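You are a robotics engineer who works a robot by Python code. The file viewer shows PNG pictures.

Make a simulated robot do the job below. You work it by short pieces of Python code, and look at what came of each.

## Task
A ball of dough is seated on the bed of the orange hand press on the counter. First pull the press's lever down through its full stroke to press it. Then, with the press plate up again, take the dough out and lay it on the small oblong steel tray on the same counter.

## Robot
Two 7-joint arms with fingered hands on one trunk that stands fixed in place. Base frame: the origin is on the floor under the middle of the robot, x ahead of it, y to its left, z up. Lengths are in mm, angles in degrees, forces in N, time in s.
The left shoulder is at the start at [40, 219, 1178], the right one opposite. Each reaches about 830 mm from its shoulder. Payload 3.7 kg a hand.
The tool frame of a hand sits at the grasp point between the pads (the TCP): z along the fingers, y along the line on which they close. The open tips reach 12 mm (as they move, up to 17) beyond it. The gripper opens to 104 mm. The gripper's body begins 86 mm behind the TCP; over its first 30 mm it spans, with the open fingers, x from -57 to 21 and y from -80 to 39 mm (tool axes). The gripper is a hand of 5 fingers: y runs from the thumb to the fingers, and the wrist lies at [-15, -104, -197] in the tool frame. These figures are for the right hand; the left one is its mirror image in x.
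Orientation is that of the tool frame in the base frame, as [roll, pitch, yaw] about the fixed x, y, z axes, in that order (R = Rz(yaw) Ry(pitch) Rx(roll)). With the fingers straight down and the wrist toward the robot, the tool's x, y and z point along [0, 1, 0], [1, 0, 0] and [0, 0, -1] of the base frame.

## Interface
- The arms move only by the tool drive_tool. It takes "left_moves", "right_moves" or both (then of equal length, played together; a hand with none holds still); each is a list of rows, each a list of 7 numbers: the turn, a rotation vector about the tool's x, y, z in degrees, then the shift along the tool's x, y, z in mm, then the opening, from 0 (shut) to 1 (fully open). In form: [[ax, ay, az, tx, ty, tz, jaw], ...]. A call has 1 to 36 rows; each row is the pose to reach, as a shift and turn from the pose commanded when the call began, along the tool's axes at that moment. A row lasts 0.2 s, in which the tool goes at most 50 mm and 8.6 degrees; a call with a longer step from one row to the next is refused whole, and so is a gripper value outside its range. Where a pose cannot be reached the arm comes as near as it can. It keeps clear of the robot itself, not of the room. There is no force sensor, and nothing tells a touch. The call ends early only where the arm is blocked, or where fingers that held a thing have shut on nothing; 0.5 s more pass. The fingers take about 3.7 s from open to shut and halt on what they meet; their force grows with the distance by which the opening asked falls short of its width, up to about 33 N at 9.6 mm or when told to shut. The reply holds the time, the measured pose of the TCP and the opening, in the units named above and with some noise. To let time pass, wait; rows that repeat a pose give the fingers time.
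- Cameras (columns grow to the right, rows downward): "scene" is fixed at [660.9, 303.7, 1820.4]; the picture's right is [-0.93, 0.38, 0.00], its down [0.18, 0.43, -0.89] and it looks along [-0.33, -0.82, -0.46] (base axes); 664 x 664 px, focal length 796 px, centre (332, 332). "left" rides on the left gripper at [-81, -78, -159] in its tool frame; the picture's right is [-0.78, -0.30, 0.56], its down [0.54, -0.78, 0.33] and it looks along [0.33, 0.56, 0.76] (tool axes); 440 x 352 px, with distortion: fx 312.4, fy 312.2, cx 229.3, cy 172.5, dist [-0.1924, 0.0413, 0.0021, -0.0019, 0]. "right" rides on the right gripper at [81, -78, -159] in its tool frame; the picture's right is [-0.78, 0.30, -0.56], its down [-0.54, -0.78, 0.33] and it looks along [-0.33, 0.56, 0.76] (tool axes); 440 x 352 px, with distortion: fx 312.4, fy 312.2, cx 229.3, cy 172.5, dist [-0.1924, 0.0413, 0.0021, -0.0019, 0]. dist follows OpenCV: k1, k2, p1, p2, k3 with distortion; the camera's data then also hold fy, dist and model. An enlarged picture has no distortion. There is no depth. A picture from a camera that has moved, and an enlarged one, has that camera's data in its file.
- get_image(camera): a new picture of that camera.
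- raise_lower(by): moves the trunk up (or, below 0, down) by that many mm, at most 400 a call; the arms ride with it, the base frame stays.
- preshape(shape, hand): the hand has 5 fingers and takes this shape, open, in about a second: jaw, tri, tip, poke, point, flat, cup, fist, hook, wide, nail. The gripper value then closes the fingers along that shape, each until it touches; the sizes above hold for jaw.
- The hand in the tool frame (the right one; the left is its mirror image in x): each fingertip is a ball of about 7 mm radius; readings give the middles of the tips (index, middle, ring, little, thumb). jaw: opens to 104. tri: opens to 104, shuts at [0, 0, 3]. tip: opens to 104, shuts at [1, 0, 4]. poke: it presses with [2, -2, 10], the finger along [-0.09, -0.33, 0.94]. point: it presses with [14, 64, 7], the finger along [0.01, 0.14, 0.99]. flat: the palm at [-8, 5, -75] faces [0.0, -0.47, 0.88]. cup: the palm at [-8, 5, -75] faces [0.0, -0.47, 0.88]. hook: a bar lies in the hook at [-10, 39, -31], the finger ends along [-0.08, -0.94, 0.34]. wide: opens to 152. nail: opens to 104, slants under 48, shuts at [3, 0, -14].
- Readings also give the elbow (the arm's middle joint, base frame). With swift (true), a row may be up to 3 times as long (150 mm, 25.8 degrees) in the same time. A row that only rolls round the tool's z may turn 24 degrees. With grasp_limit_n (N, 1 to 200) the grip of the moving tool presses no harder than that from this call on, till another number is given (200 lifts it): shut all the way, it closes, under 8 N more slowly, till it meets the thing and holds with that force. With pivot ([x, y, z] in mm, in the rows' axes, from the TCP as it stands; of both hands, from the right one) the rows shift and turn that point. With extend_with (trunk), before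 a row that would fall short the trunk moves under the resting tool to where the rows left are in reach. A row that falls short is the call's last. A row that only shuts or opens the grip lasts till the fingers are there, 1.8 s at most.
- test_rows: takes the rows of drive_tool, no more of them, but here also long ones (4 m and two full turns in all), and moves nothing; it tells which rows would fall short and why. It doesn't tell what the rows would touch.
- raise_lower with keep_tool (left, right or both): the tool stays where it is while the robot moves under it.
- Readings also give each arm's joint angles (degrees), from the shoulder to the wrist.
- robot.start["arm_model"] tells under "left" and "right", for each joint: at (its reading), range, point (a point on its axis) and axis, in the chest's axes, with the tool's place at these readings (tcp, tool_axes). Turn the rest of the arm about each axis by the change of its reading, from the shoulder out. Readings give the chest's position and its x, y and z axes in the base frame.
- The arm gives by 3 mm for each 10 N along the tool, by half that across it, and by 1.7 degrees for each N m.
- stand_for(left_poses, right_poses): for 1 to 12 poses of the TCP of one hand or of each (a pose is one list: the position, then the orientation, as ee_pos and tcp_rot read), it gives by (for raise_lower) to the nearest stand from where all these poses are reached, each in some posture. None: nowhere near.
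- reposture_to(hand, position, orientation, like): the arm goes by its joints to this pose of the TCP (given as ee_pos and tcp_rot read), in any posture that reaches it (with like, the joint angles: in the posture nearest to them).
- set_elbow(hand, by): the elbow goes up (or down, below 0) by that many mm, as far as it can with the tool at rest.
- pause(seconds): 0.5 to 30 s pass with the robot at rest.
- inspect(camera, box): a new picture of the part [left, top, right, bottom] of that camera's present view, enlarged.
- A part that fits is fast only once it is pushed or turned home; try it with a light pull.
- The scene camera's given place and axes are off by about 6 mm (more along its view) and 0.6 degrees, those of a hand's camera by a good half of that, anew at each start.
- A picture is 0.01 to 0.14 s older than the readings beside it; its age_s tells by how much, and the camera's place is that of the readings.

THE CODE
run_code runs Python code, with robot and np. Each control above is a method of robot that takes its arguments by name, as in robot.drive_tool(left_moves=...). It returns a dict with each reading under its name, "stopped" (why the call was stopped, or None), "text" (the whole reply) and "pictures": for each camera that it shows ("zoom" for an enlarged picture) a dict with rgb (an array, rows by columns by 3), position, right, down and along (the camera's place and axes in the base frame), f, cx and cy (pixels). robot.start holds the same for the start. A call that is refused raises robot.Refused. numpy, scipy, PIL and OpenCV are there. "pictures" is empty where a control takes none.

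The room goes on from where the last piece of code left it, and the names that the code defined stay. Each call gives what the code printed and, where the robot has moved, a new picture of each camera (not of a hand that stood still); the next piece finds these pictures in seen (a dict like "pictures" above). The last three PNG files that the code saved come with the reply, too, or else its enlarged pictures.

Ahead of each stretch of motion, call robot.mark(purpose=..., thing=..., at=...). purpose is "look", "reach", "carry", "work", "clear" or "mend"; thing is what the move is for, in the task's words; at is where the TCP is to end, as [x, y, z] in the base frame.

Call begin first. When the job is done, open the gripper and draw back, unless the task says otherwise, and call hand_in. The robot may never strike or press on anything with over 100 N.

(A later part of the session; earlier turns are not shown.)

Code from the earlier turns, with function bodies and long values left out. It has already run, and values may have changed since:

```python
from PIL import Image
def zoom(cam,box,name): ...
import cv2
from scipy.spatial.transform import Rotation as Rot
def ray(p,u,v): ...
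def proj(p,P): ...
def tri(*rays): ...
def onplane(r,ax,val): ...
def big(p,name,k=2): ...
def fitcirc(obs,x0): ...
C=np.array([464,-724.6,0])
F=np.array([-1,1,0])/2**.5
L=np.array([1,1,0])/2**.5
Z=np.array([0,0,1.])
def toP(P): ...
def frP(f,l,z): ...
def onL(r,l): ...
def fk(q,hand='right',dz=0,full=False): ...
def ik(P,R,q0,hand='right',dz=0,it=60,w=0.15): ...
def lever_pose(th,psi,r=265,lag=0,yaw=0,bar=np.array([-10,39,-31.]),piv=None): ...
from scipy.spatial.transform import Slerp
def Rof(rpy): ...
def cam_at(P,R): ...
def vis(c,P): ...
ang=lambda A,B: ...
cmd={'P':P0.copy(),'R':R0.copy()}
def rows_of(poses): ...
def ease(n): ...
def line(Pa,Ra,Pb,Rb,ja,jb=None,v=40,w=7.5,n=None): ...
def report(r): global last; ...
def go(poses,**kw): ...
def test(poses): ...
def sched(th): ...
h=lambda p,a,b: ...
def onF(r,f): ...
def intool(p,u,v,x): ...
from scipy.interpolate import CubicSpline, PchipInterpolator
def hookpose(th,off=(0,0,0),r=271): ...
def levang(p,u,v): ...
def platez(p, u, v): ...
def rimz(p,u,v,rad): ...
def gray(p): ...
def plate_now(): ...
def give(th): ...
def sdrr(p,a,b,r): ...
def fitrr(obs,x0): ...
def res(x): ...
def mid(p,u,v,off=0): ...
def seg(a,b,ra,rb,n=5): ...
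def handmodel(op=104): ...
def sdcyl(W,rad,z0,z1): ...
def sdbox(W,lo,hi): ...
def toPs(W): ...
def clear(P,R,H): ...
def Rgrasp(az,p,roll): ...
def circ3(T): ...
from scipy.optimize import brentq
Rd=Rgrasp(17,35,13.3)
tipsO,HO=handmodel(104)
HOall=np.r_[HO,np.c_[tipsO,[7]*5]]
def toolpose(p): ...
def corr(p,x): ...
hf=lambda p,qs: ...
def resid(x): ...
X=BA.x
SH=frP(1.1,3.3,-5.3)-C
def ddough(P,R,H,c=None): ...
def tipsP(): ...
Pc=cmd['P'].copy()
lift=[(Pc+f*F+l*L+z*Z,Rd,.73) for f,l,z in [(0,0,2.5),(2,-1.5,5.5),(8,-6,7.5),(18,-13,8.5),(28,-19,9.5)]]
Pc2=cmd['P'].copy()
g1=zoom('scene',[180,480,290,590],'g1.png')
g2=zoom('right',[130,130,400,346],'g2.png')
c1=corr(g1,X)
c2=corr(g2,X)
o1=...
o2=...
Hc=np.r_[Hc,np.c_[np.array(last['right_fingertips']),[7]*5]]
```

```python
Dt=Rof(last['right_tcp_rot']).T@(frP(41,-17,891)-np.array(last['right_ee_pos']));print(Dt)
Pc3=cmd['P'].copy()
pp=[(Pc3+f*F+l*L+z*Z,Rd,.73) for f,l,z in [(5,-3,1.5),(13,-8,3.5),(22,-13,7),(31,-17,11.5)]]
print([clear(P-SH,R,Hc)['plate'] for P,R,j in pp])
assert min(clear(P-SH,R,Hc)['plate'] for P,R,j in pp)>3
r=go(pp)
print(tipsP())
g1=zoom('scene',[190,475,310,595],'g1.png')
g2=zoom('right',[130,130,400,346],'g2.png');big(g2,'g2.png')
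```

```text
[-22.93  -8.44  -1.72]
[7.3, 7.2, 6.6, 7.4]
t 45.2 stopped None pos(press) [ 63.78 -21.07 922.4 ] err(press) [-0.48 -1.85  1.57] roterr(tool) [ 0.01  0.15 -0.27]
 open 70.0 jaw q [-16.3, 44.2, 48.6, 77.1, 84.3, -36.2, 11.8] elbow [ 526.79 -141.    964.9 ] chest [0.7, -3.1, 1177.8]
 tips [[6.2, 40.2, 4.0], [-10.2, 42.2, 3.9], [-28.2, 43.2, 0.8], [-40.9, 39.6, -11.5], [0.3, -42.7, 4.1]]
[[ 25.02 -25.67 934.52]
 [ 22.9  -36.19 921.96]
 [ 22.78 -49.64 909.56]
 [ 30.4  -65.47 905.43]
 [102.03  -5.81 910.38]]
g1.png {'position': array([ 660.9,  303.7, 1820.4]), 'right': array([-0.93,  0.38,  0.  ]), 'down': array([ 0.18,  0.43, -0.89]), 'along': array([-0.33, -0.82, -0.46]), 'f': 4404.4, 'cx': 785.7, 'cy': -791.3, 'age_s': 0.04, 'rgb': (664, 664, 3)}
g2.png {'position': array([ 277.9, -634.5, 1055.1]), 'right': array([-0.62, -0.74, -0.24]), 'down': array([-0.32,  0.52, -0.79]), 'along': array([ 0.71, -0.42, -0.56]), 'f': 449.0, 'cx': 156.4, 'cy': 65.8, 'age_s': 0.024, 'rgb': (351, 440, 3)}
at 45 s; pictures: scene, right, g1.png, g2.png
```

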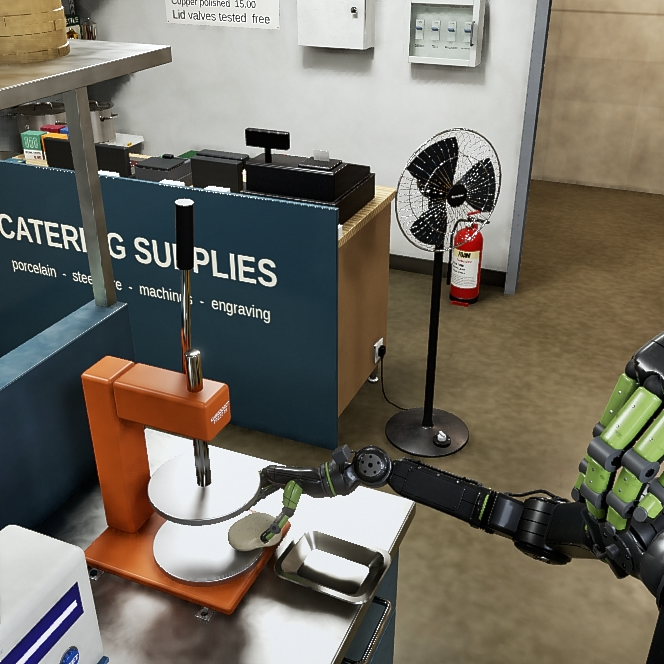

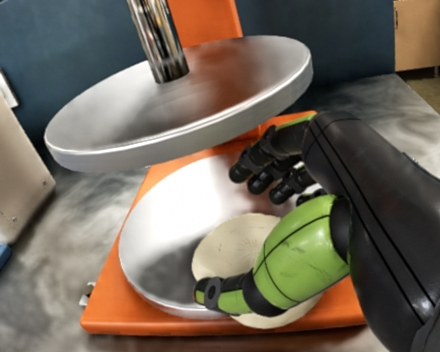

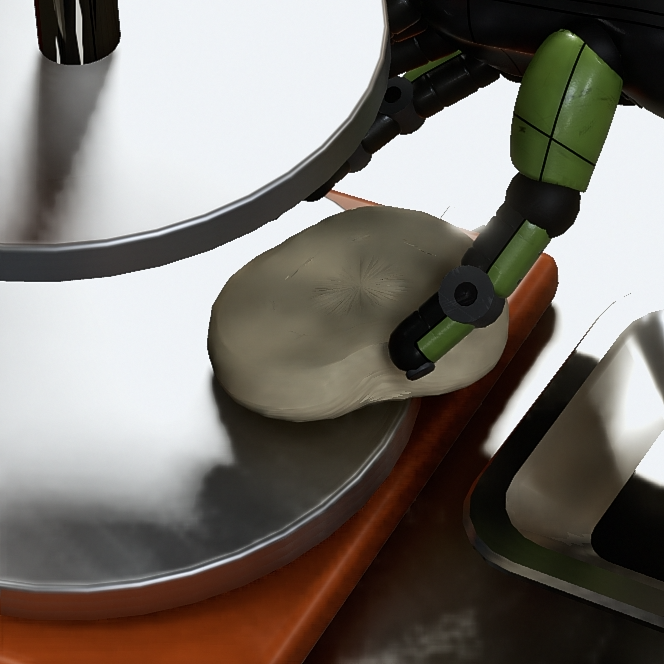

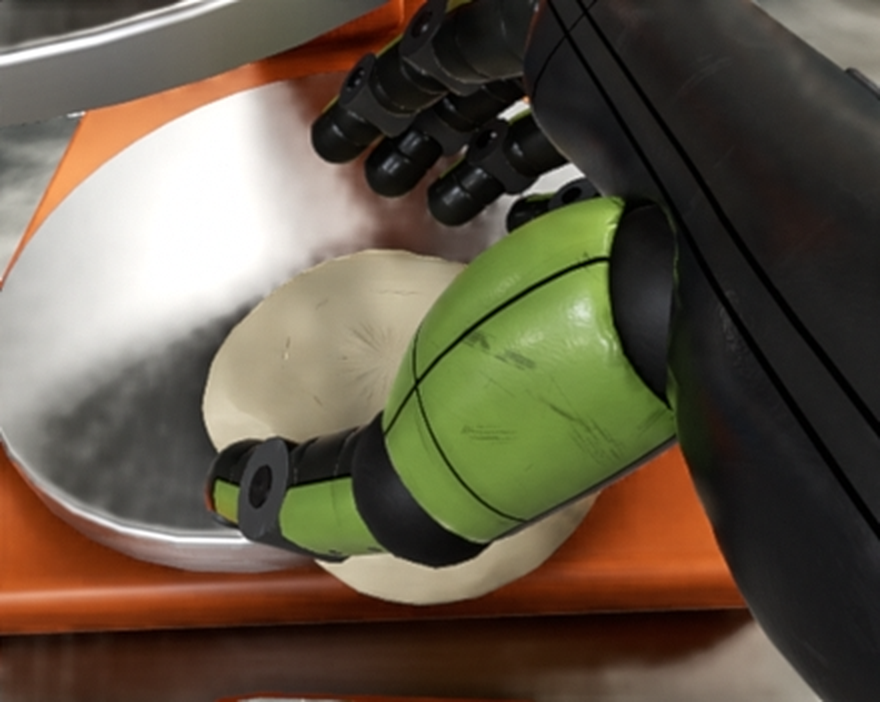

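```python
r=robot.get_image(camera='right');print(r['text'])
k1=zoom('scene',[215,500,300,585],'k1.png')
k2=zoom('right',[150,180,350,340],'k2.png');big(k2,'k2.png')
```

```text
taken
k1.png {'position': array([ 660.9,  303.7, 1820.4]), 'right': array([-0.93,  0.38,  0.  ]), 'down': array([ 0.18,  0.43, -0.89]), 'along': array([-0.33, -0.82, -0.46]), 'f': 6218.0, 'cx': 914.0, 'cy': -1312.4, 'age_s': 0.04, 'rgb': (664, 664, 3)}
k2.png {'position': array([ 277.9, -634.5, 1055.1]), 'right': array([-0.62, -0.74, -0.24]), 'down': array([-0.32,  0.52, -0.79]), 'along': array([ 0.71, -0.42, -0.56]), 'f': 622.5, 'cx': 172.0, 'cy': -15.1, 'age_s': 0.024, 'rgb': (351, 440, 3)}
at 45 s; pictures: k1.png, k2.png
```

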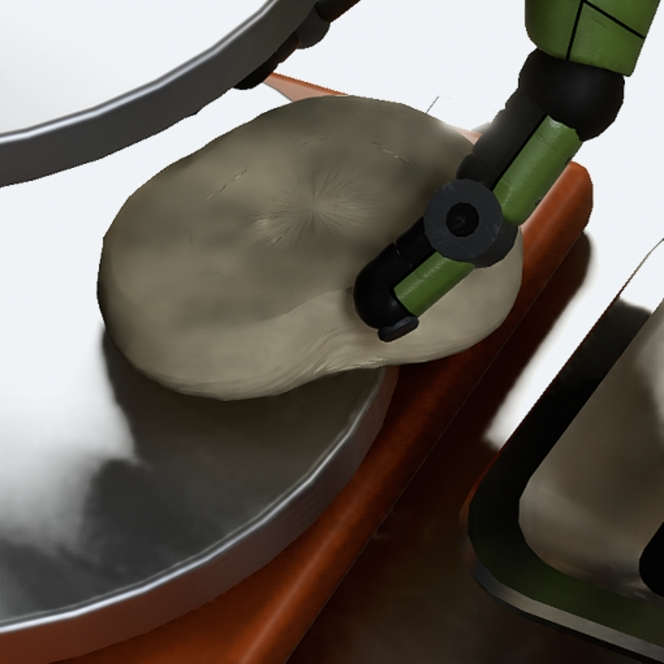

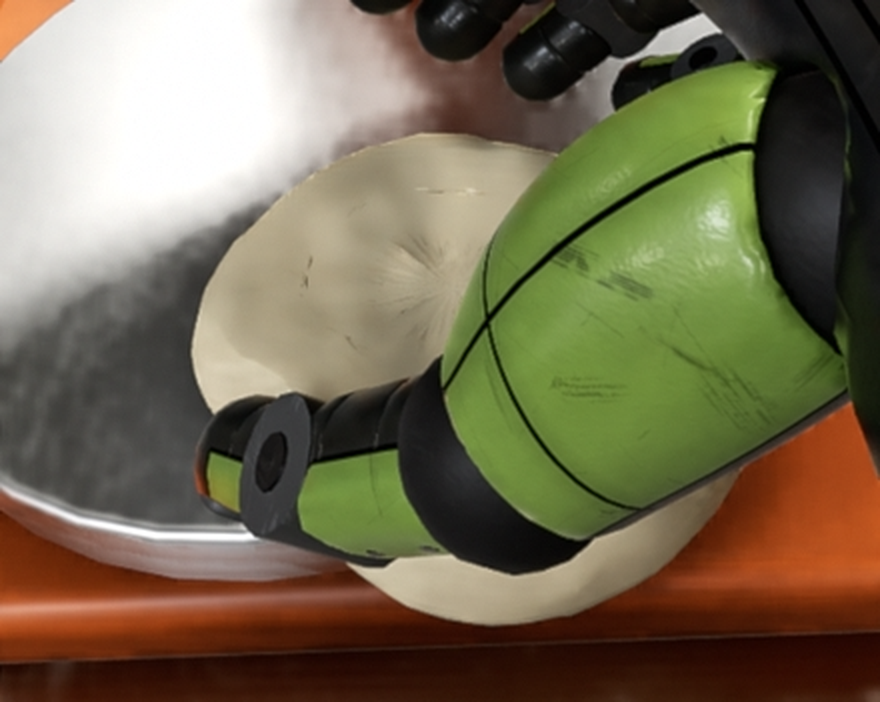

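```python
c1=corr(k1,X);c2=corr(k2,X)
for a,b in [((315,210),(447,290)),((232,182),(308,272)),((390,151),(450,191))]:
    P,e=tri(ray(c1,*a),ray(c2,b[0]/2,b[1]/2));print(toP(P),e)
s1=[(98,290),(107,335),(150,380),(220,400),(280,395),(330,372),(385,365),(440,357),(490,335),(520,285),(470,137),(420,110),(350,96),(290,100),(230,130),(180,162),(125,200),(104,240)]
s2=[(192,350),(203,290),(240,232),(300,182),(380,143),(440,133),(550,153),(740,470),(680,555),(590,607),(500,625),(420,612),(350,565),(213,410)]
o1=np.array([toP(onplane(ray(c1,*q),2,889)) for q in s1]);o2=np.array([toP(onplane(ray(c2,a/2,b/2),2,889)) for a,b in s2])
print(cv2.fitEllipse(o1[:,:2].astype(np.float32)),cv2.fitEllipse(o2[:,:2].astype(np.float32)))
def plot(extra=()):
    im=np.full((700,900,3),255,np.uint8);px=lambda p:(int((p[0]+30)*4),int((50-p[1])*4))
    cv2.circle(im,px((1.1,3.3)),94*4,(150,150,150),1)
    for p in o1: cv2.circle(im,px(p),4,(255,0,0),-1)
    for p in o2: cv2.circle(im,px(p),4,(0,0,255),-1)
    for p in tipsP(): cv2.circle(im,px(p),28,(0,160,0),1)
    for p in extra: cv2.circle(im,px(p),28,(0,0,0),2)
    for v in range(0,200,20): cv2.putText(im,str(v),px((v,45)),0,.4,(0,0,0))
    for v in range(-120,41,20): cv2.putText(im,str(v),px((-28,v)),0,.4,(0,0,0))
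    Image.fromarray(im).save('plan.png')
plot()
D1=frP(68,-30,888)
for az in (5,15,25,35):
  for p in (50,56,62,68,74):
    tips,H=handmodel(66);tips[3,2]=-12;tips[:3,2]=[4.3,4,.6];tips[4,2]=4
    ro=brentq(lambda ro:((tips[2]-tips[4])@Rgrasp(az,p,ro).T)[2],-30,30)
    R=Rgrasp(az,p,ro);T=tips@R.T
    P=D1-(T[4]+T[1:4].mean(0))/2;P[2]=886.5-T[:,2].min()
    W=toPs(T+P);v=W[4]-W[1:4].mean(0)
    cl=clear(P-SH,R,HOall[:-5])
    print(az,p,round(ro,1),toP(P),'z',W[:,2],round(np.degrees(np.arctan2(v[1],v[0]))),cl['plate'],cl['head'])
```

```text
[ 68.41 -33.4  901.98] [1.0, 1.0]
[ 64.44 -14.85 915.85] [6.6, 6.6]
[ 81.07 -37.9  926.75] [7.9, 7.9]
((67.76065826416016, -35.83707046508789), (87.67398834228516, 99.99330139160156), 28.87295150756836) ((64.81314086914062, -31.93457794189453), (82.13261413574219, 101.2110595703125), 50.1835823059082)
5 50 10.8 [ 68.79 -19.95 897.15] z [905.33 894.87 886.6  886.5  886.6 ] 22 8.4 130.6
5 56 9.0 [ 68.26 -19.08 896.1 ] z [902.29 893.19 886.5  888.44 886.5 ] 23 1.9 120.9
5 62 7.2 [ 67.78 -18.31 895.02] z [899.14 891.52 886.5  890.48 886.5 ] 24 -4.1 112.4
5 68 5.2 [ 67.37 -17.67 893.84] z [895.81 889.77 886.5  892.48 886.5 ] 24 -10.0 104.0
5 74 3.2 [ 67.04 -17.16 892.56] z [892.34 887.97 886.5  894.43 886.5 ] 24 -13.6 96.0
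15 50 10.8 [ 67.04 -19.97 897.15] z [905.33 894.87 886.6  886.5  886.6 ] 32 10.2 131.1
15 56 9.0 [ 66.36 -19.2  896.1 ] z [902.29 893.19 886.5  888.44 886.5 ] 33 3.3 119.7
15 62 7.2 [ 65.75 -18.53 895.02] z [899.14 891.52 886.5  890.48 886.5 ] 34 -2.0 108.0
15 68 5.2 [ 65.23 -17.97 893.84] z [895.81 889.77 886.5  892.48 886.5 ] 34 -10.0 96.5
15 74 3.2 [ 64.83 -17.52 892.56] z [892.34 887.97 886.5  894.43 886.5 ] 34 -13.2 85.5
25 50 10.8 [ 65.31 -20.29 897.15] z [905.33 894.87 886.6  886.5  886.6 ] 42 11.8 129.5
25 56 9.0 [ 64.51 -19.65 896.1 ] z [902.29 893.19 886.5  888.44 886.5 ] 43 5.3 115.2
25 62 7.2 [ 63.79 -19.09 895.02] z [899.14 891.52 886.5  890.48 886.5 ] 44 -1.1 100.6
25 68 5.2 [ 63.19 -18.63 893.84] z [895.81 889.77 886.5  892.48 886.5 ] 44 -9.5 86.4
25 74 3.2 [ 62.71 -18.26 892.56] z [892.34 887.97 886.5  894.43 886.5 ] 44 -13.3 74.1
35 50 10.8 [ 63.66 -20.9  897.15] z [905.33 894.87 886.6  886.5  886.6 ] 52 13.9 124.3
35 56 9.0 [ 62.76 -20.41 896.1 ] z [902.29 893.19 886.5  888.44 886.5 ] 53 7.3 107.5
35 62 7.2 [ 61.96 -19.99 895.02] z [899.14 891.52 886.5  890.48 886.5 ] 54 -0.3 90.6
35 68 5.2 [ 61.29 -19.64 893.84] z [895.81 889.77 886.5  892.48 886.5 ] 54 -8.8 75.0
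35 74 3.2 [ 60.75 -19.36 892.56] z [892.34 887.97 886.5  894.43 886.5 ] 54 -13.8 62.6
at 45 s; pictures: plan.png
```

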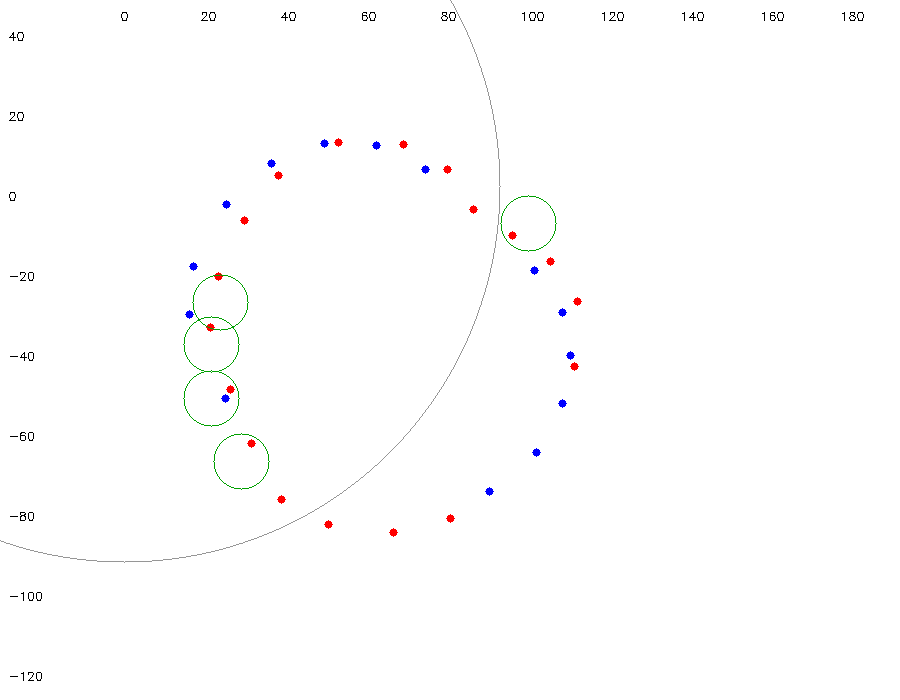

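```python
D1=frP(63,-36,888)
tips,H=handmodel(66);tips[3,2]=-12;tips[:3,2]=[4.3,4,.6];tips[4,2]=4
R2=Rgrasp(17,52,10.4);T=tips@R2.T
P2=D1-(T[4]+T[1:4].mean(0))/2;P2[2]=886.3-T[:,2].min()
print(toP(P2),toPs(T+P2),toPs(tipsO@R2.T+P2))
bias=np.array([0,0,1.0])+0.4*F-2*L
Pa=cmd['P']+bias;sl=Slerp([0,1],Rot.from_matrix([cmd['R'],R2]))
P2o=P2+Z*1.5
pp=[]
for s,zf,j in [(.15,0,.78),(.3,.03,.835),(.45,.1,.89),(.6,.2,.945),(.75,.33,1),(.88,.5,1),(.97,.72,1),(1,.9,1),(1,1,1)]:
    P=Pa+(P2o-Pa)*s;P[2]=Pa[2]+(P2o[2]-Pa[2])*zf;R=sl(s).as_matrix();pp.append((P,R,j))
    tj,Hj=handmodel(104*j-8);print(clear(P-SH,R,HOall),toPs(tj@R.T+P)[2:].round().tolist())
plot(toPs(tipsO@R2.T+P2))
```

```text
[ 61.47 -25.74 896.68] [[ 21.99 -29.85 904.32]
 [ 23.91 -43.46 894.32]
 [ 26.67 -59.07 886.57]
 [ 33.07 -77.58 887.14]
 [ 98.12 -11.96 886.3 ]] [[  4.53 -36.03 908.76]
 [  6.04 -48.93 897.75]
 [  8.98 -64.86 890.46]
 [ 19.2  -86.33 895.65]
 [116.62  -7.59 884.42]]
{'plate': 4.2, 'bed': 25.9, 'base': 33.5, 'col': 115.0, 'head': 130.4, 'lever': 174.7, 'tray': 27.6} [[23.0, -52.0, 910.0], [30.0, -74.0, 908.0], [104.0, -8.0, 911.0]]
{'plate': 2.5, 'bed': 26.3, 'base': 33.0, 'col': 114.5, 'head': 128.1, 'lever': 172.7, 'tray': 27.3} [[21.0, -55.0, 910.0], [28.0, -76.0, 910.0], [107.0, -8.0, 910.0]]
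{'plate': 2.1, 'bed': 25.0, 'base': 31.7, 'col': 113.8, 'head': 126.6, 'lever': 171.2, 'tray': 26.1} [[18.0, -57.0, 910.0], [26.0, -79.0, 910.0], [109.0, -8.0, 908.0]]
{'plate': 1.6, 'bed': 23.0, 'base': 29.7, 'col': 113.2, 'head': 125.9, 'lever': 170.3, 'tray': 24.2} [[15.0, -59.0, 908.0], [24.0, -81.0, 910.0], [111.0, -8.0, 905.0]]
{'plate': -0.3, 'bed': 20.3, 'base': 27.1, 'col': 112.5, 'head': 125.4, 'lever': 170.0, 'tray': 21.6} [[13.0, -61.0, 906.0], [22.0, -83.0, 909.0], [114.0, -8.0, 902.0]]
{'plate': -0.6, 'bed': 16.7, 'base': 23.6, 'col': 111.9, 'head': 122.7, 'lever': 171.0, 'tray': 18.1} [[13.0, -63.0, 903.0], [22.0, -84.0, 907.0], [113.0, -8.0, 898.0]]
{'plate': 2.0, 'bed': 11.8, 'base': 19.0, 'col': 111.6, 'head': 121.5, 'lever': 173.7, 'tray': 13.3} [[13.0, -63.0, 898.0], [22.0, -85.0, 902.0], [113.0, -9.0, 893.0]]
{'plate': 5.5, 'bed': 7.6, 'base': 15.4, 'col': 111.4, 'head': 121.8, 'lever': 176.8, 'tray': 9.5} [[13.0, -64.0, 894.0], [22.0, -85.0, 898.0], [113.0, -9.0, 889.0]]
{'plate': 7.8, 'bed': 5.3, 'base': 13.5, 'col': 111.4, 'head': 122.6, 'lever': 178.8, 'tray': 7.3} [[13.0, -64.0, 891.0], [22.0, -85.0, 896.0], [113.0, -9.0, 887.0]]
at 45 s; pictures: plan.png
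```

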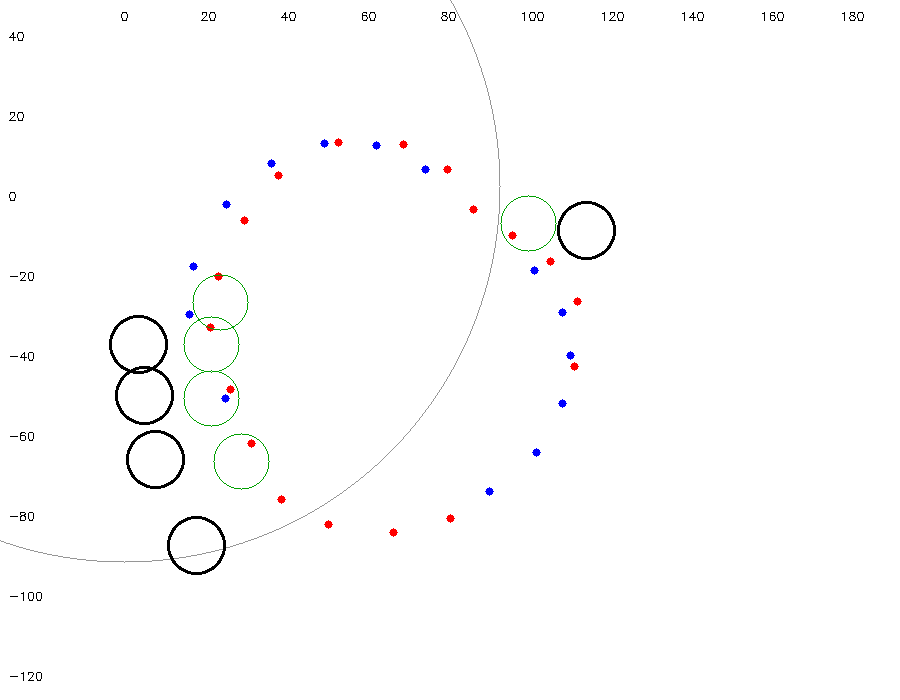

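```python
R2=Rgrasp(20,51,10.8);T=tips@R2.T
P2=frP(63,-35,888)-(T[4]+T[1:4].mean(0))/2;P2[2]=886.6-T[:,2].min()
P2o=P2+Z*0.8;sl=Slerp([0,1],Rot.from_matrix([cmd['R'],R2]))
pp=[]
for s,zf,j in [(.2,0.03,.78),(.4,.06,.835),(.6,.1,.89),(.8,.18,.945),(.9,.3,1),(1,.48,1),(1,.7,1),(1,.9,1),(1,1,1)]:
    P=Pa+(P2o-Pa)*s;P[2]=Pa[2]+(P2o[2]-Pa[2])*zf;R=sl(zf).as_matrix();pp.append((P,R,j))
cl=[clear(P-SH,R,HOall)['plate'] for P,R,j in pp];print(cl);assert min(cl)>4
robot.mark(purpose='mend',thing="the dough",at=[float(x) for x in P2])
r=go([(P-bias,R,j) for P,R,j in pp],grasp_limit_n=12)
print(tipsP())
g1=zoom('scene',[190,475,310,595],'g1.png')
g2=zoom('right',[130,130,400,346],'g2.png');big(g2,'g2.png')
```

```text
[6.9, 7.2, 7.5, 8.2, 9.3, 9.0, 8.4, 8.7, 9.2]
t 47.4 stopped None pos(press) [ 60.67 -23.19 897.5 ] err(press) [-0.01 -0.24  0.5 ] roterr(tool) [ 0.06  0.16 -0.18]
 open 97.2 jaw q [-19.0, 48.5, 42.9, 83.3, 53.3, -39.5, 40.1] elbow [ 518.66 -152.38  982.7 ] chest [0.7, -3.0, 1177.8]
 tips [[6.9, 59.3, 2.7], [-10.6, 59.2, 4.3], [-28.4, 59.0, -0.1], [-42.9, 55.6, -17.7], [0.2, -60.0, 2.8]]
[[  3.89 -36.16 910.9 ]
 [  6.07 -48.73 898.82]
 [ 10.49 -64.76 891.1 ]
 [ 22.01 -84.38 894.88]
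 [115.09  -1.54 884.18]]
g1.png {'position': array([ 660.9,  303.7, 1820.4]), 'right': array([-0.93,  0.38,  0.  ]), 'down': array([ 0.18,  0.43, -0.89]), 'along': array([-0.33, -0.82, -0.46]), 'f': 4404.4, 'cx': 785.7, 'cy': -791.3, 'age_s': 0.037, 'rgb': (664, 664, 3)}
g2.png {'position': array([ 323.1, -613.4, 1053.5]), 'right': array([-0.74, -0.68, -0.  ]), 'down': array([-0.46,  0.5 , -0.73]), 'along': array([ 0.5 , -0.54, -0.68]), 'f': 449.0, 'cx': 156.4, 'cy': 65.8, 'age_s': 0.039, 'rgb': (351, 440, 3)}
at 48 s; pictures: scene, right, g1.png, g2.png
```

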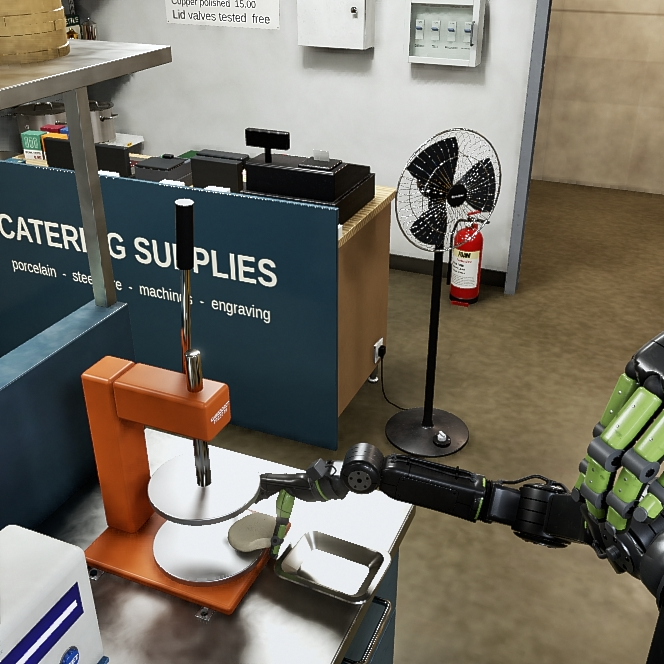

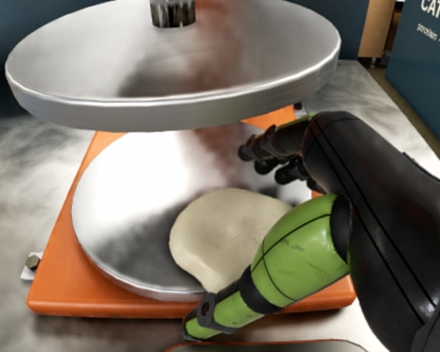

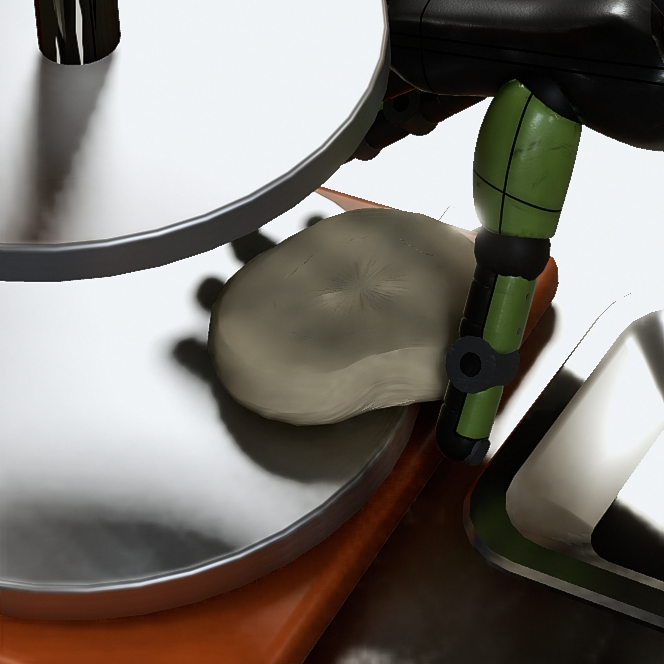

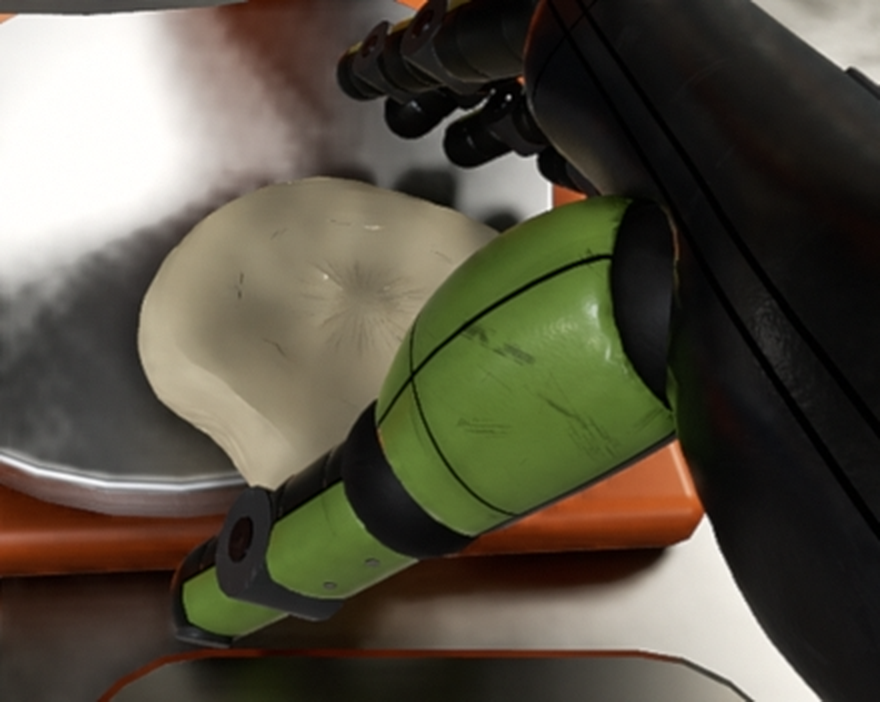

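```python
c1=corr(g1,X);c2=corr(g2,X);W=toPs(tipsO@Rof(last['right_tcp_rot']).T+np.array(last['right_ee_pos']))
for i,q in enumerate([(189,353),(211,293),(250,246),(320,228)]):
    s=toP(onplane(ray(c1,*q),2,879.4));print(i,W[i],s-W[i])
for i,q in [(1,(340,193)),(2,(427,195)),(3,(503,232))]:
    s=toP(onplane(ray(c2,q[0]/2,q[1]/2),2,879.4));print(i,s-W[i])
print(fitcirc([(c2,a/2,b/2) for a,b in[(3,450),(70,472),(150,482),(230,478),(552,190),(520,100)]]+[(c1,*q) for q in[(5,585),(150,575),(300,515),(390,440),(345,208)]],[464,-724,880,94]))
print(proj(c1,tipsO@Rof(last['right_tcp_rot']).T+np.array(last['right_ee_pos'])),2*proj(c2,tipsO@Rof(last['right_tcp_rot']).T+np.array(last['right_ee_pos'])))
```

```text
0 [  4.43 -36.26 910.19] [ 17.66  28.02 -30.79]
1 [  6.37 -48.9  898.94] [  8.71  14.77 -19.54]
2 [  9.93 -64.57 891.36] [  5.79   6.84 -11.96]
3 [ 21.18 -85.63 896.07] [ 10.79  11.9  -16.67]
1 [  9.66  16.36 -19.54]
2 [  7.76   9.23 -11.96]
3 [ 10.01  12.84 -16.67]
(array([ 466.07, -721.58,  880.56,   93.5 ]), array([-0.7, -0.4, -0.2, -0.1, -0.1, -0.8,  1.3, -0.8, -1. ,  2. ,  0.7]))
[[177.99 202.59]
 [206.16 207.23]
 [242.28 198.16]
 [305.16 155.02]
 [452.06 437.37]] [[354.4   74.  ]
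 [402.74 111.5 ]
 [462.29 140.72]
 [556.1  155.61]
 [205.54 581.96]]
at 48 s; pictures: none, as the robot has not moved
```

```python
Pc=cmd['P'].copy();J=0.42
r=go([(Pc,R2,.7),(Pc,R2,J)],grasp_limit_n=6)
print(tipsP())
g1=zoom('scene',[190,475,310,595],'g1.png')
g2=zoom('right',[130,130,400,346],'g2.png');big(g2,'g2.png')
```

```text
t 51.8 stopped None pos(press) [ 60.95 -24.61 897.5 ] err(press) [ 0.27 -1.66  0.5 ] roterr(tool) [-0.14  0.17 -0.18]
 open 64.8 jaw q [-19.0, 48.4, 43.0, 83.3, 53.3, -39.3, 40.0] elbow [ 518.66 -152.38  982.7 ] chest [0.6, -2.8, 1177.8]
 tips [[5.6, 37.9, 4.9], [-11.2, 39.9, 3.0], [-26.6, 39.2, 0.1], [-42.1, 38.2, -12.0], [0.7, -35.0, 3.6]]
[[ 23.4  -30.33 904.49]
 [ 24.77 -44.97 895.9 ]
 [ 28.77 -58.17 888.43]
 [ 36.33 -76.34 887.84]
 [ 91.86 -10.39 888.5 ]]
g1.png {'position': array([ 660.9,  303.7, 1820.4]), 'right': array([-0.93,  0.38,  0.  ]), 'down': array([ 0.18,  0.43, -0.89]), 'along': array([-0.33, -0.82, -0.46]), 'f': 4404.4, 'cx': 785.7, 'cy': -791.3, 'age_s': 0.047, 'rgb': (664, 664, 3)}
g2.png {'position': array([ 323.1, -614.8, 1053.1]), 'right': array([-0.74, -0.68, -0.  ]), 'down': array([-0.46,  0.5 , -0.73]), 'along': array([ 0.5 , -0.54, -0.68]), 'f': 449.0, 'cx': 156.4, 'cy': 65.8, 'age_s': 0.031, 'rgb': (351, 440, 3)}
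at 52 s; pictures: scene, right, g1.png, g2.png
```

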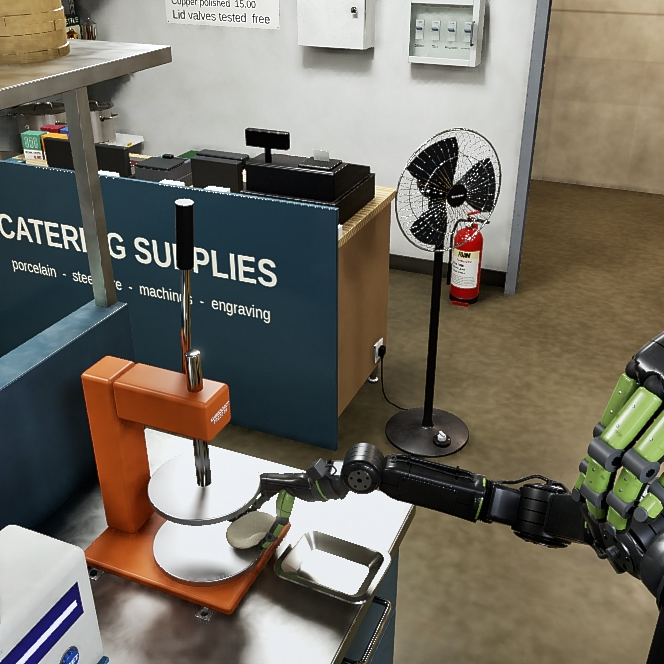

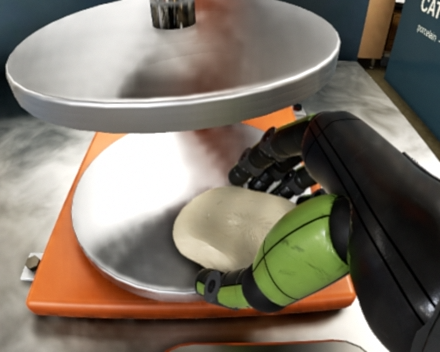

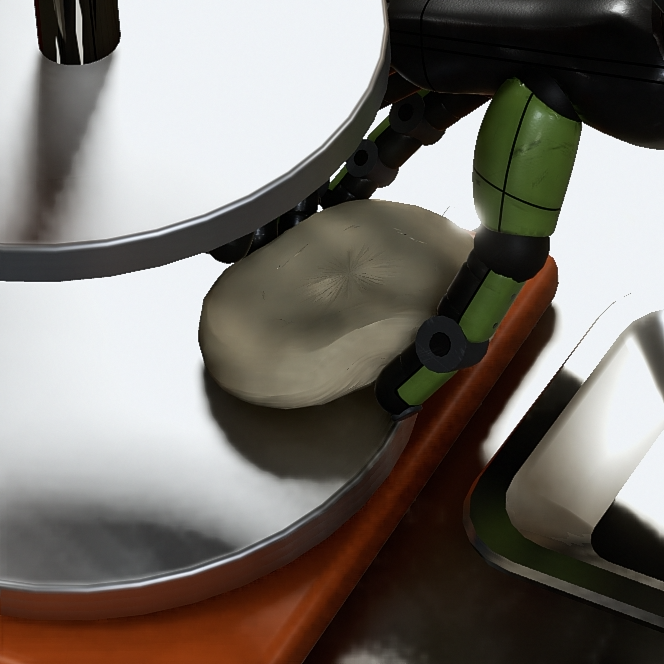

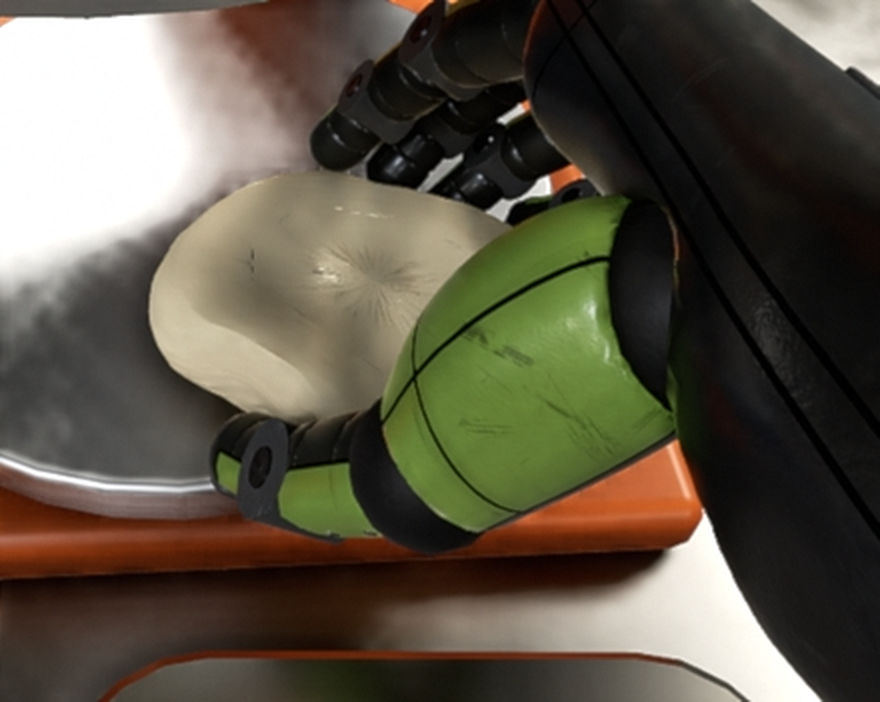

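```python
_,Hc=handmodel(55);Hc=np.r_[Hc,np.c_[np.array(last['right_fingertips']),[7]*5]]
pp=[(Pc+f*F+l*L+z*Z,R2,J) for f,l,z in [(0,0,.7),(0,0,2),(1,0,4),(4,0,6.5),(9,0,8.5),(14,0,11)]]
cl=[clear(P+bias-SH,R,Hc)['plate'] for P,R,j in pp];print(cl);assert min(cl)>2
robot.mark(purpose='carry',thing="the dough",at=[float(x) for x in frP(200,-33,880)])
r=go(pp)
print(tipsP())
g1=zoom('scene',[190,475,310,595],'g1.png')
g2=zoom('right',[130,130,400,346],'g2.png');big(g2,'g2.png')
```

```text
[8.5, 7.3, 5.7, 4.6, 5.4, 7.0]
t 53.5 stopped None pos(press) [ 74.81 -24.89 907.4 ] err(press) [ 0.13 -1.94 -0.6 ] roterr(tool) [-0.08  0.18 -0.26]
 open 40.1 jaw q [-22.4, 47.7, 45.7, 87.9, 52.2, -41.2, 42.8] elbow [ 531.04 -159.52  988.1 ] chest [0.6, -3.1, 1177.4]
 tips [[5.7, 26.0, 3.7], [-10.8, 28.2, 4.8], [-26.9, 24.8, 0.5], [-42.8, 25.1, -11.5], [1.0, -29.3, 2.7]]
[[ 48.64 -27.15 913.09]
 [ 48.7  -40.   902.44]
 [ 55.77 -53.61 895.09]
 [ 62.12 -72.48 894.43]
 [100.76 -12.89 900.36]]
g1.png {'position': array([ 660.9,  303.7, 1820.4]), 'right': array([-0.93,  0.38,  0.  ]), 'down': array([ 0.18,  0.43, -0.89]), 'along': array([-0.33, -0.82, -0.46]), 'f': 4404.4, 'cx': 785.7, 'cy': -791.3, 'age_s': 0.052, 'rgb': (664, 664, 3)}
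g2.png {'position': array([ 314.8, -604.6, 1063.8]), 'right': array([-0.74, -0.68, -0.  ]), 'down': array([-0.46,  0.5 , -0.73]), 'along': array([ 0.5 , -0.54, -0.68]), 'f': 449.0, 'cx': 156.4, 'cy': 65.8, 'age_s': 0.036, 'rgb': (351, 440, 3)}
at 54 s; pictures: scene, right, g1.png, g2.png
```

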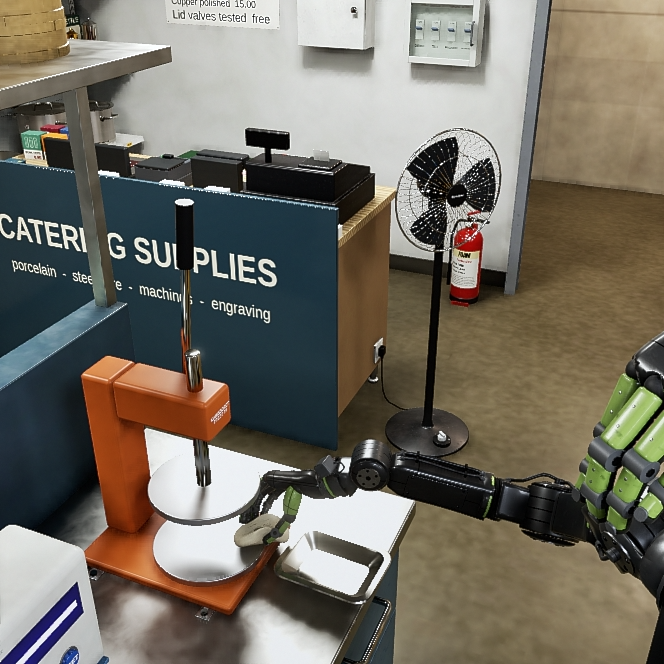

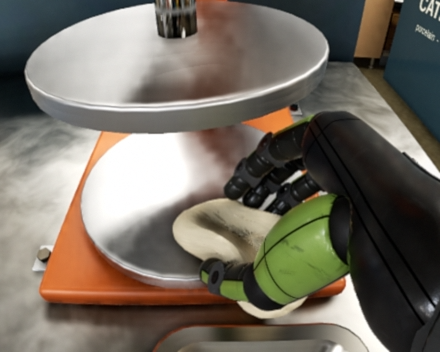

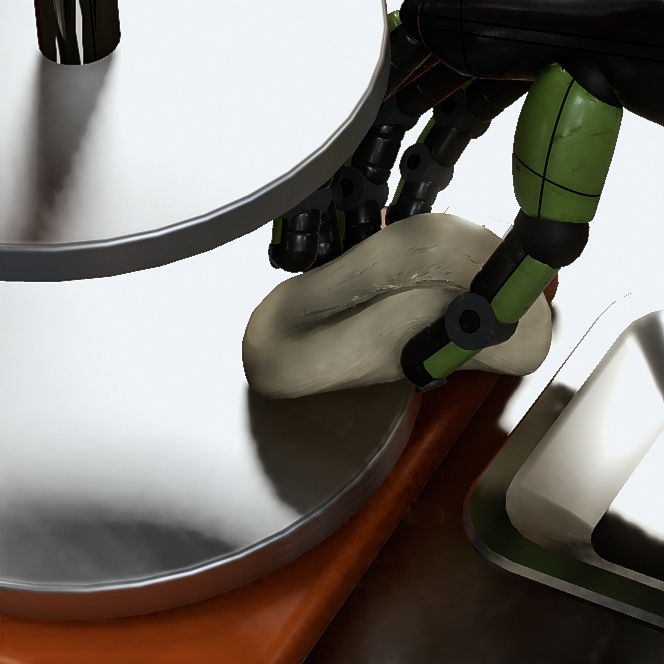

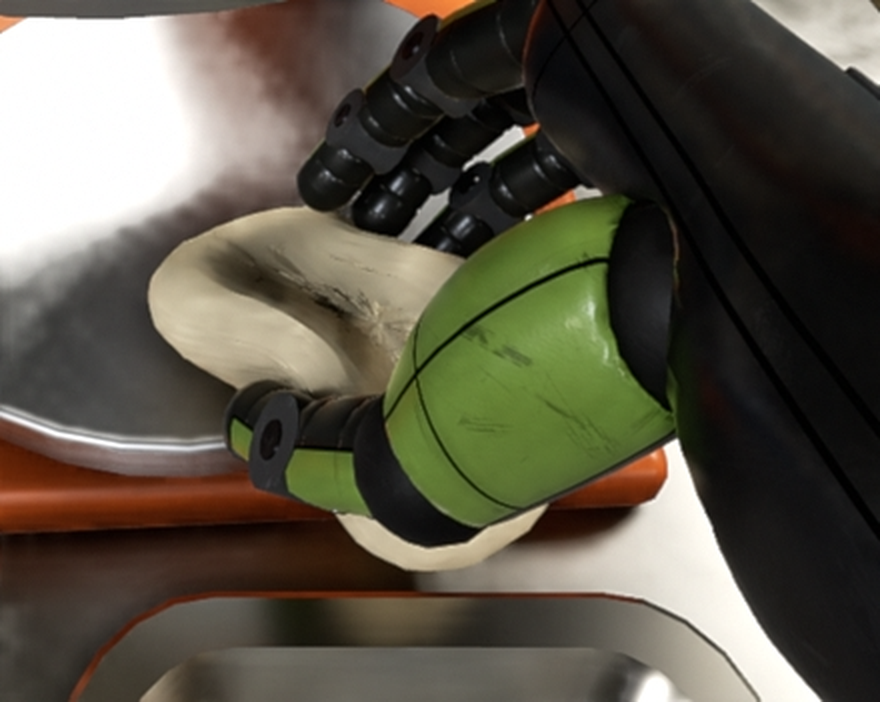

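```python
c1=corr(g1,X);c2=corr(g2,X)
o1=np.array([toP(onplane(ray(c1,*q),2,z)) for q,z in [((243,350),893),((255,390),887),((290,398),885),((400,380),885),((520,375),882),((548,350),886),((548,305),893),((490,228),900),((430,213),905),((370,237),905),((290,278),900),((255,310),896)]])
o2=np.array([toP(onplane(ray(c2,a/2,b/2),2,z)) for a,b,z in [(148,295,893),(175,248,897),(280,208,902),(450,255,903),(545,510,890),(490,560,890),(410,570,890),(345,520,890),(235,385,895),(175,350,893)]])
e1_=cv2.fitEllipse(o1[:,:2].astype(np.float32));e2_=cv2.fitEllipse(o2[:,:2].astype(np.float32));print(e1_,e2_)
dc=(np.array(e1_[0])+e2_[0])/2
Dt=R2.T@(frP(*dc,880)-cmd['P']);print(dc,Dt)
R3=Rgrasp(76,52,11.5)
way=np.array([frP(*dc,880),frP(dc[0]+22,dc[1],888),frP(160,-39,886),frP(198,-39.4,872),frP(206,-39.4,860),frP(207,-39.4,853)])
cs=PchipInterpolator([0,3,7,10,12,14],way);sl=Slerp([0,1],Rot.from_matrix([R2,R3]))
er=[.02,.07,.15,.26,.38,.5,.62,.74,.85,.93,.98,1,1,1]
SHT=frP(-.9,.4,-7)-C
carry=[]
for i in range(14):
    R=sl(er[i]).as_matrix();P=cs(i+1)-R@Dt;carry.append((P,R,J))
    a=clear(P+bias-SH,R,Hc);print(toP(P).round(),a['plate'],a['head'],clear(P+bias-SHT,R,Hc)['tray'])
P3=carry[-1][0]
for op,dz in [(40,0),(60,0),(75,0),(75,4),(90,4),(90,10)]:
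    t_,H_=handmodel(op);t_[3,2]=-12;print(op,dz,clear(P3+bias+dz*Z-SHT,R3,np.r_[H_,np.c_[t_,[7]*5]])['tray'],toPs(t_@R3.T+P3+bias+dz*Z)[2:].round().tolist())
print(ik(P3,R3,last['right_joint angles']))
test(carry)
```

```text
((84.01314544677734, -38.043846130371094), (52.53610610961914, 106.34164428710938), 48.070499420166016) ((82.2340316772461, -31.56633186340332), (59.45122146606445, 102.6251449584961), 43.55645751953125)
[ 83.12 -34.81] [-27.76  -9.06  11.99]
[ 80. -23. 912.] 6.8 127.9 27.0
[ 87. -23. 915.] 9.8 128.0 28.7
[ 95. -24. 916.] 15.6 131.5 29.7
[105. -26. 916.] 25.3 138.7 29.5
[118. -29. 915.] 37.1 149.0 29.8
[133. -31. 915.] 51.8 161.4 28.2
[146. -34. 914.] 66.5 174.1 27.6
[160. -36. 911.] 82.5 184.1 24.9
[174. -37. 906.] 99.2 189.4 19.6
[183. -38. 900.] 112.0 192.5 14.0
[188. -39. 894.] 120.9 194.3 8.0
[191. -39. 888.] 126.8 196.6 2.4
[192. -39. 884.] 129.4 198.3 -1.3
[192. -39. 881.] 131.2 199.5 -3.4
40 0 1.2 [[207.0, -76.0, 870.0], [225.0, -81.0, 871.0], [198.0, -15.0, 875.0]]
60 0 -3.5 [[204.0, -86.0, 872.0], [223.0, -90.0, 873.0], [200.0, -6.0, 873.0]]
75 0 -4.5 [[202.0, -93.0, 874.0], [221.0, -96.0, 874.0], [202.0, 1.0, 871.0]]
75 4 -0.5 [[202.0, -93.0, 878.0], [221.0, -96.0, 878.0], [202.0, 1.0, 875.0]]
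90 4 -0.2 [[201.0, -100.0, 879.0], [220.0, -103.0, 879.0], [204.0, 8.0, 874.0]]
90 10 4.0 [[201.0, -100.0, 885.0], [220.0, -103.0, 885.0], [204.0, 8.0, 880.0]]
(array([  0.37,   6.18,  42.63, 117.8 , -35.3 , -75.99,  83.23]), np.float64(1.6077746776921858e-13), np.float64(0.0), np.float64(26.195057557410863))
every row is in reach
right fingertips at the last pose, as now bent (base frame): [[291.0, -643.0, 886.0], [278.0, -640.0, 876.0], [266.0, -630.0, 869.0], [249.0, -620.0, 869.0], [316.0, -595.0, 873.0]]
at 54 s; pictures: scene
```

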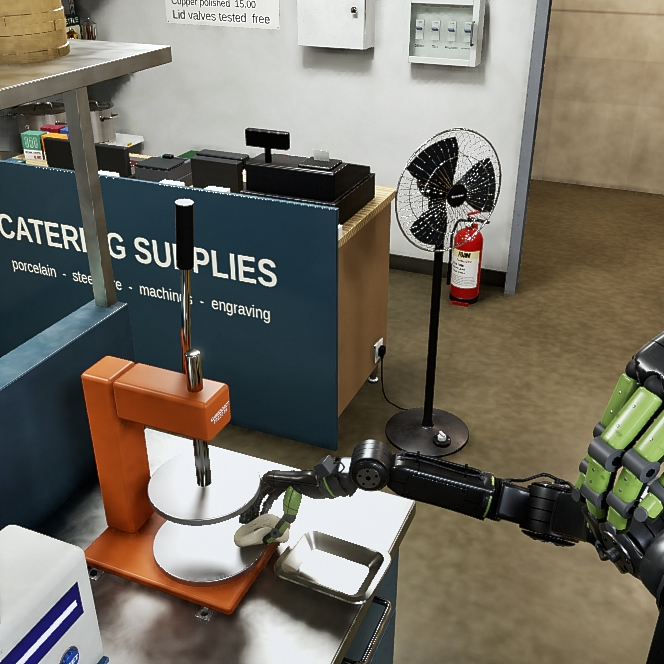

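```python
R3=Rgrasp(68,52,13)
t_,H_=handmodel(42);Hc=np.r_[H_,np.c_[np.array(last['right_fingertips']),[7]*5]]
way=np.array([frP(*dc,880),frP(dc[0]+22,dc[1],888),frP(160,-34,887),frP(198,-33,874),frP(206,-33,861),frP(207,-33,854)])
cs=PchipInterpolator([0,3,7,10,12,14],way);sl=Slerp([0,1],Rot.from_matrix([R2,R3]))
carry=[(cs(i+1)-sl(er[i]).as_matrix()@Dt,sl(er[i]).as_matrix(),J) for i in range(14)]
cl=[(clear(P+bias-SH,R,Hc)['plate'],clear(P+bias-SHT,R,Hc)['tray']) for P,R,j in carry];print(cl);assert np.min(cl)>2
robot.mark(purpose='carry',thing="the dough",at=[float(x) for x in carry[-1][0]])
r=go(carry)
print(tipsP())
g1=zoom('scene',[255,490,405,640],'g1.png')
g2=zoom('right',[100,112,400,352],'g2.png');big(g2,'g2.png')
```

```text
[(7.0, 30.5), (9.9, 31.3), (15.4, 31.5), (24.2, 31.3), (34.9, 26.1), (48.0, 26.3), (62.1, 28.0), (77.1, 29.2), (93.2, 25.3), (105.5, 21.3), (114.1, 16.8), (120.0, 12.5), (122.7, 9.6), (124.5, 7.5)]
t 56.7 stopped None pos(press) [193.18 -30.69 881.1 ] err(press) [ 0.69 -0.47 -0.79] roterr(tool) [ 0.05  0.04 -0.01]
 open 43.6 jaw q [-11.2, 15.2, 37.2, 120.4, -25.2, -77.0, 89.8] elbow [622.82 -39.88 880.  ] chest [-1.2, -2.2, 1177.8]
 tips [[6.2, 27.0, 4.1], [-10.7, 28.7, 4.1], [-27.9, 29.1, 1.1], [-42.7, 31.2, -11.6], [-0.1, -30.4, 3.1]]
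[[176.49 -52.17 887.74]
 [187.33 -60.87 877.97]
 [200.76 -68.72 870.04]
 [218.12 -77.75 871.37]
 [202.39  -3.06 871.84]]
g1.png {'position': array([ 660.9,  303.7, 1820.4]), 'right': array([-0.93,  0.38,  0.  ]), 'down': array([ 0.18,  0.43, -0.89]), 'along': array([-0.33, -0.82, -0.46]), 'f': 3523.5, 'cx': 340.9, 'cy': -699.4, 'age_s': 0.028, 'rgb': (664, 664, 3)}
g2.png {'position': array([ 319.7, -490.3, 1034.1]), 'right': array([-0.99,  0.1 ,  0.03]), 'down': array([ 0.04,  0.66, -0.75]), 'along': array([-0.09, -0.74, -0.66]), 'f': 403.3, 'cx': 185.0, 'cy': 84.5, 'age_s': 0.045, 'rgb': (351, 440, 3)}
at 57 s; pictures: scene, right, g1.png, g2.png
```

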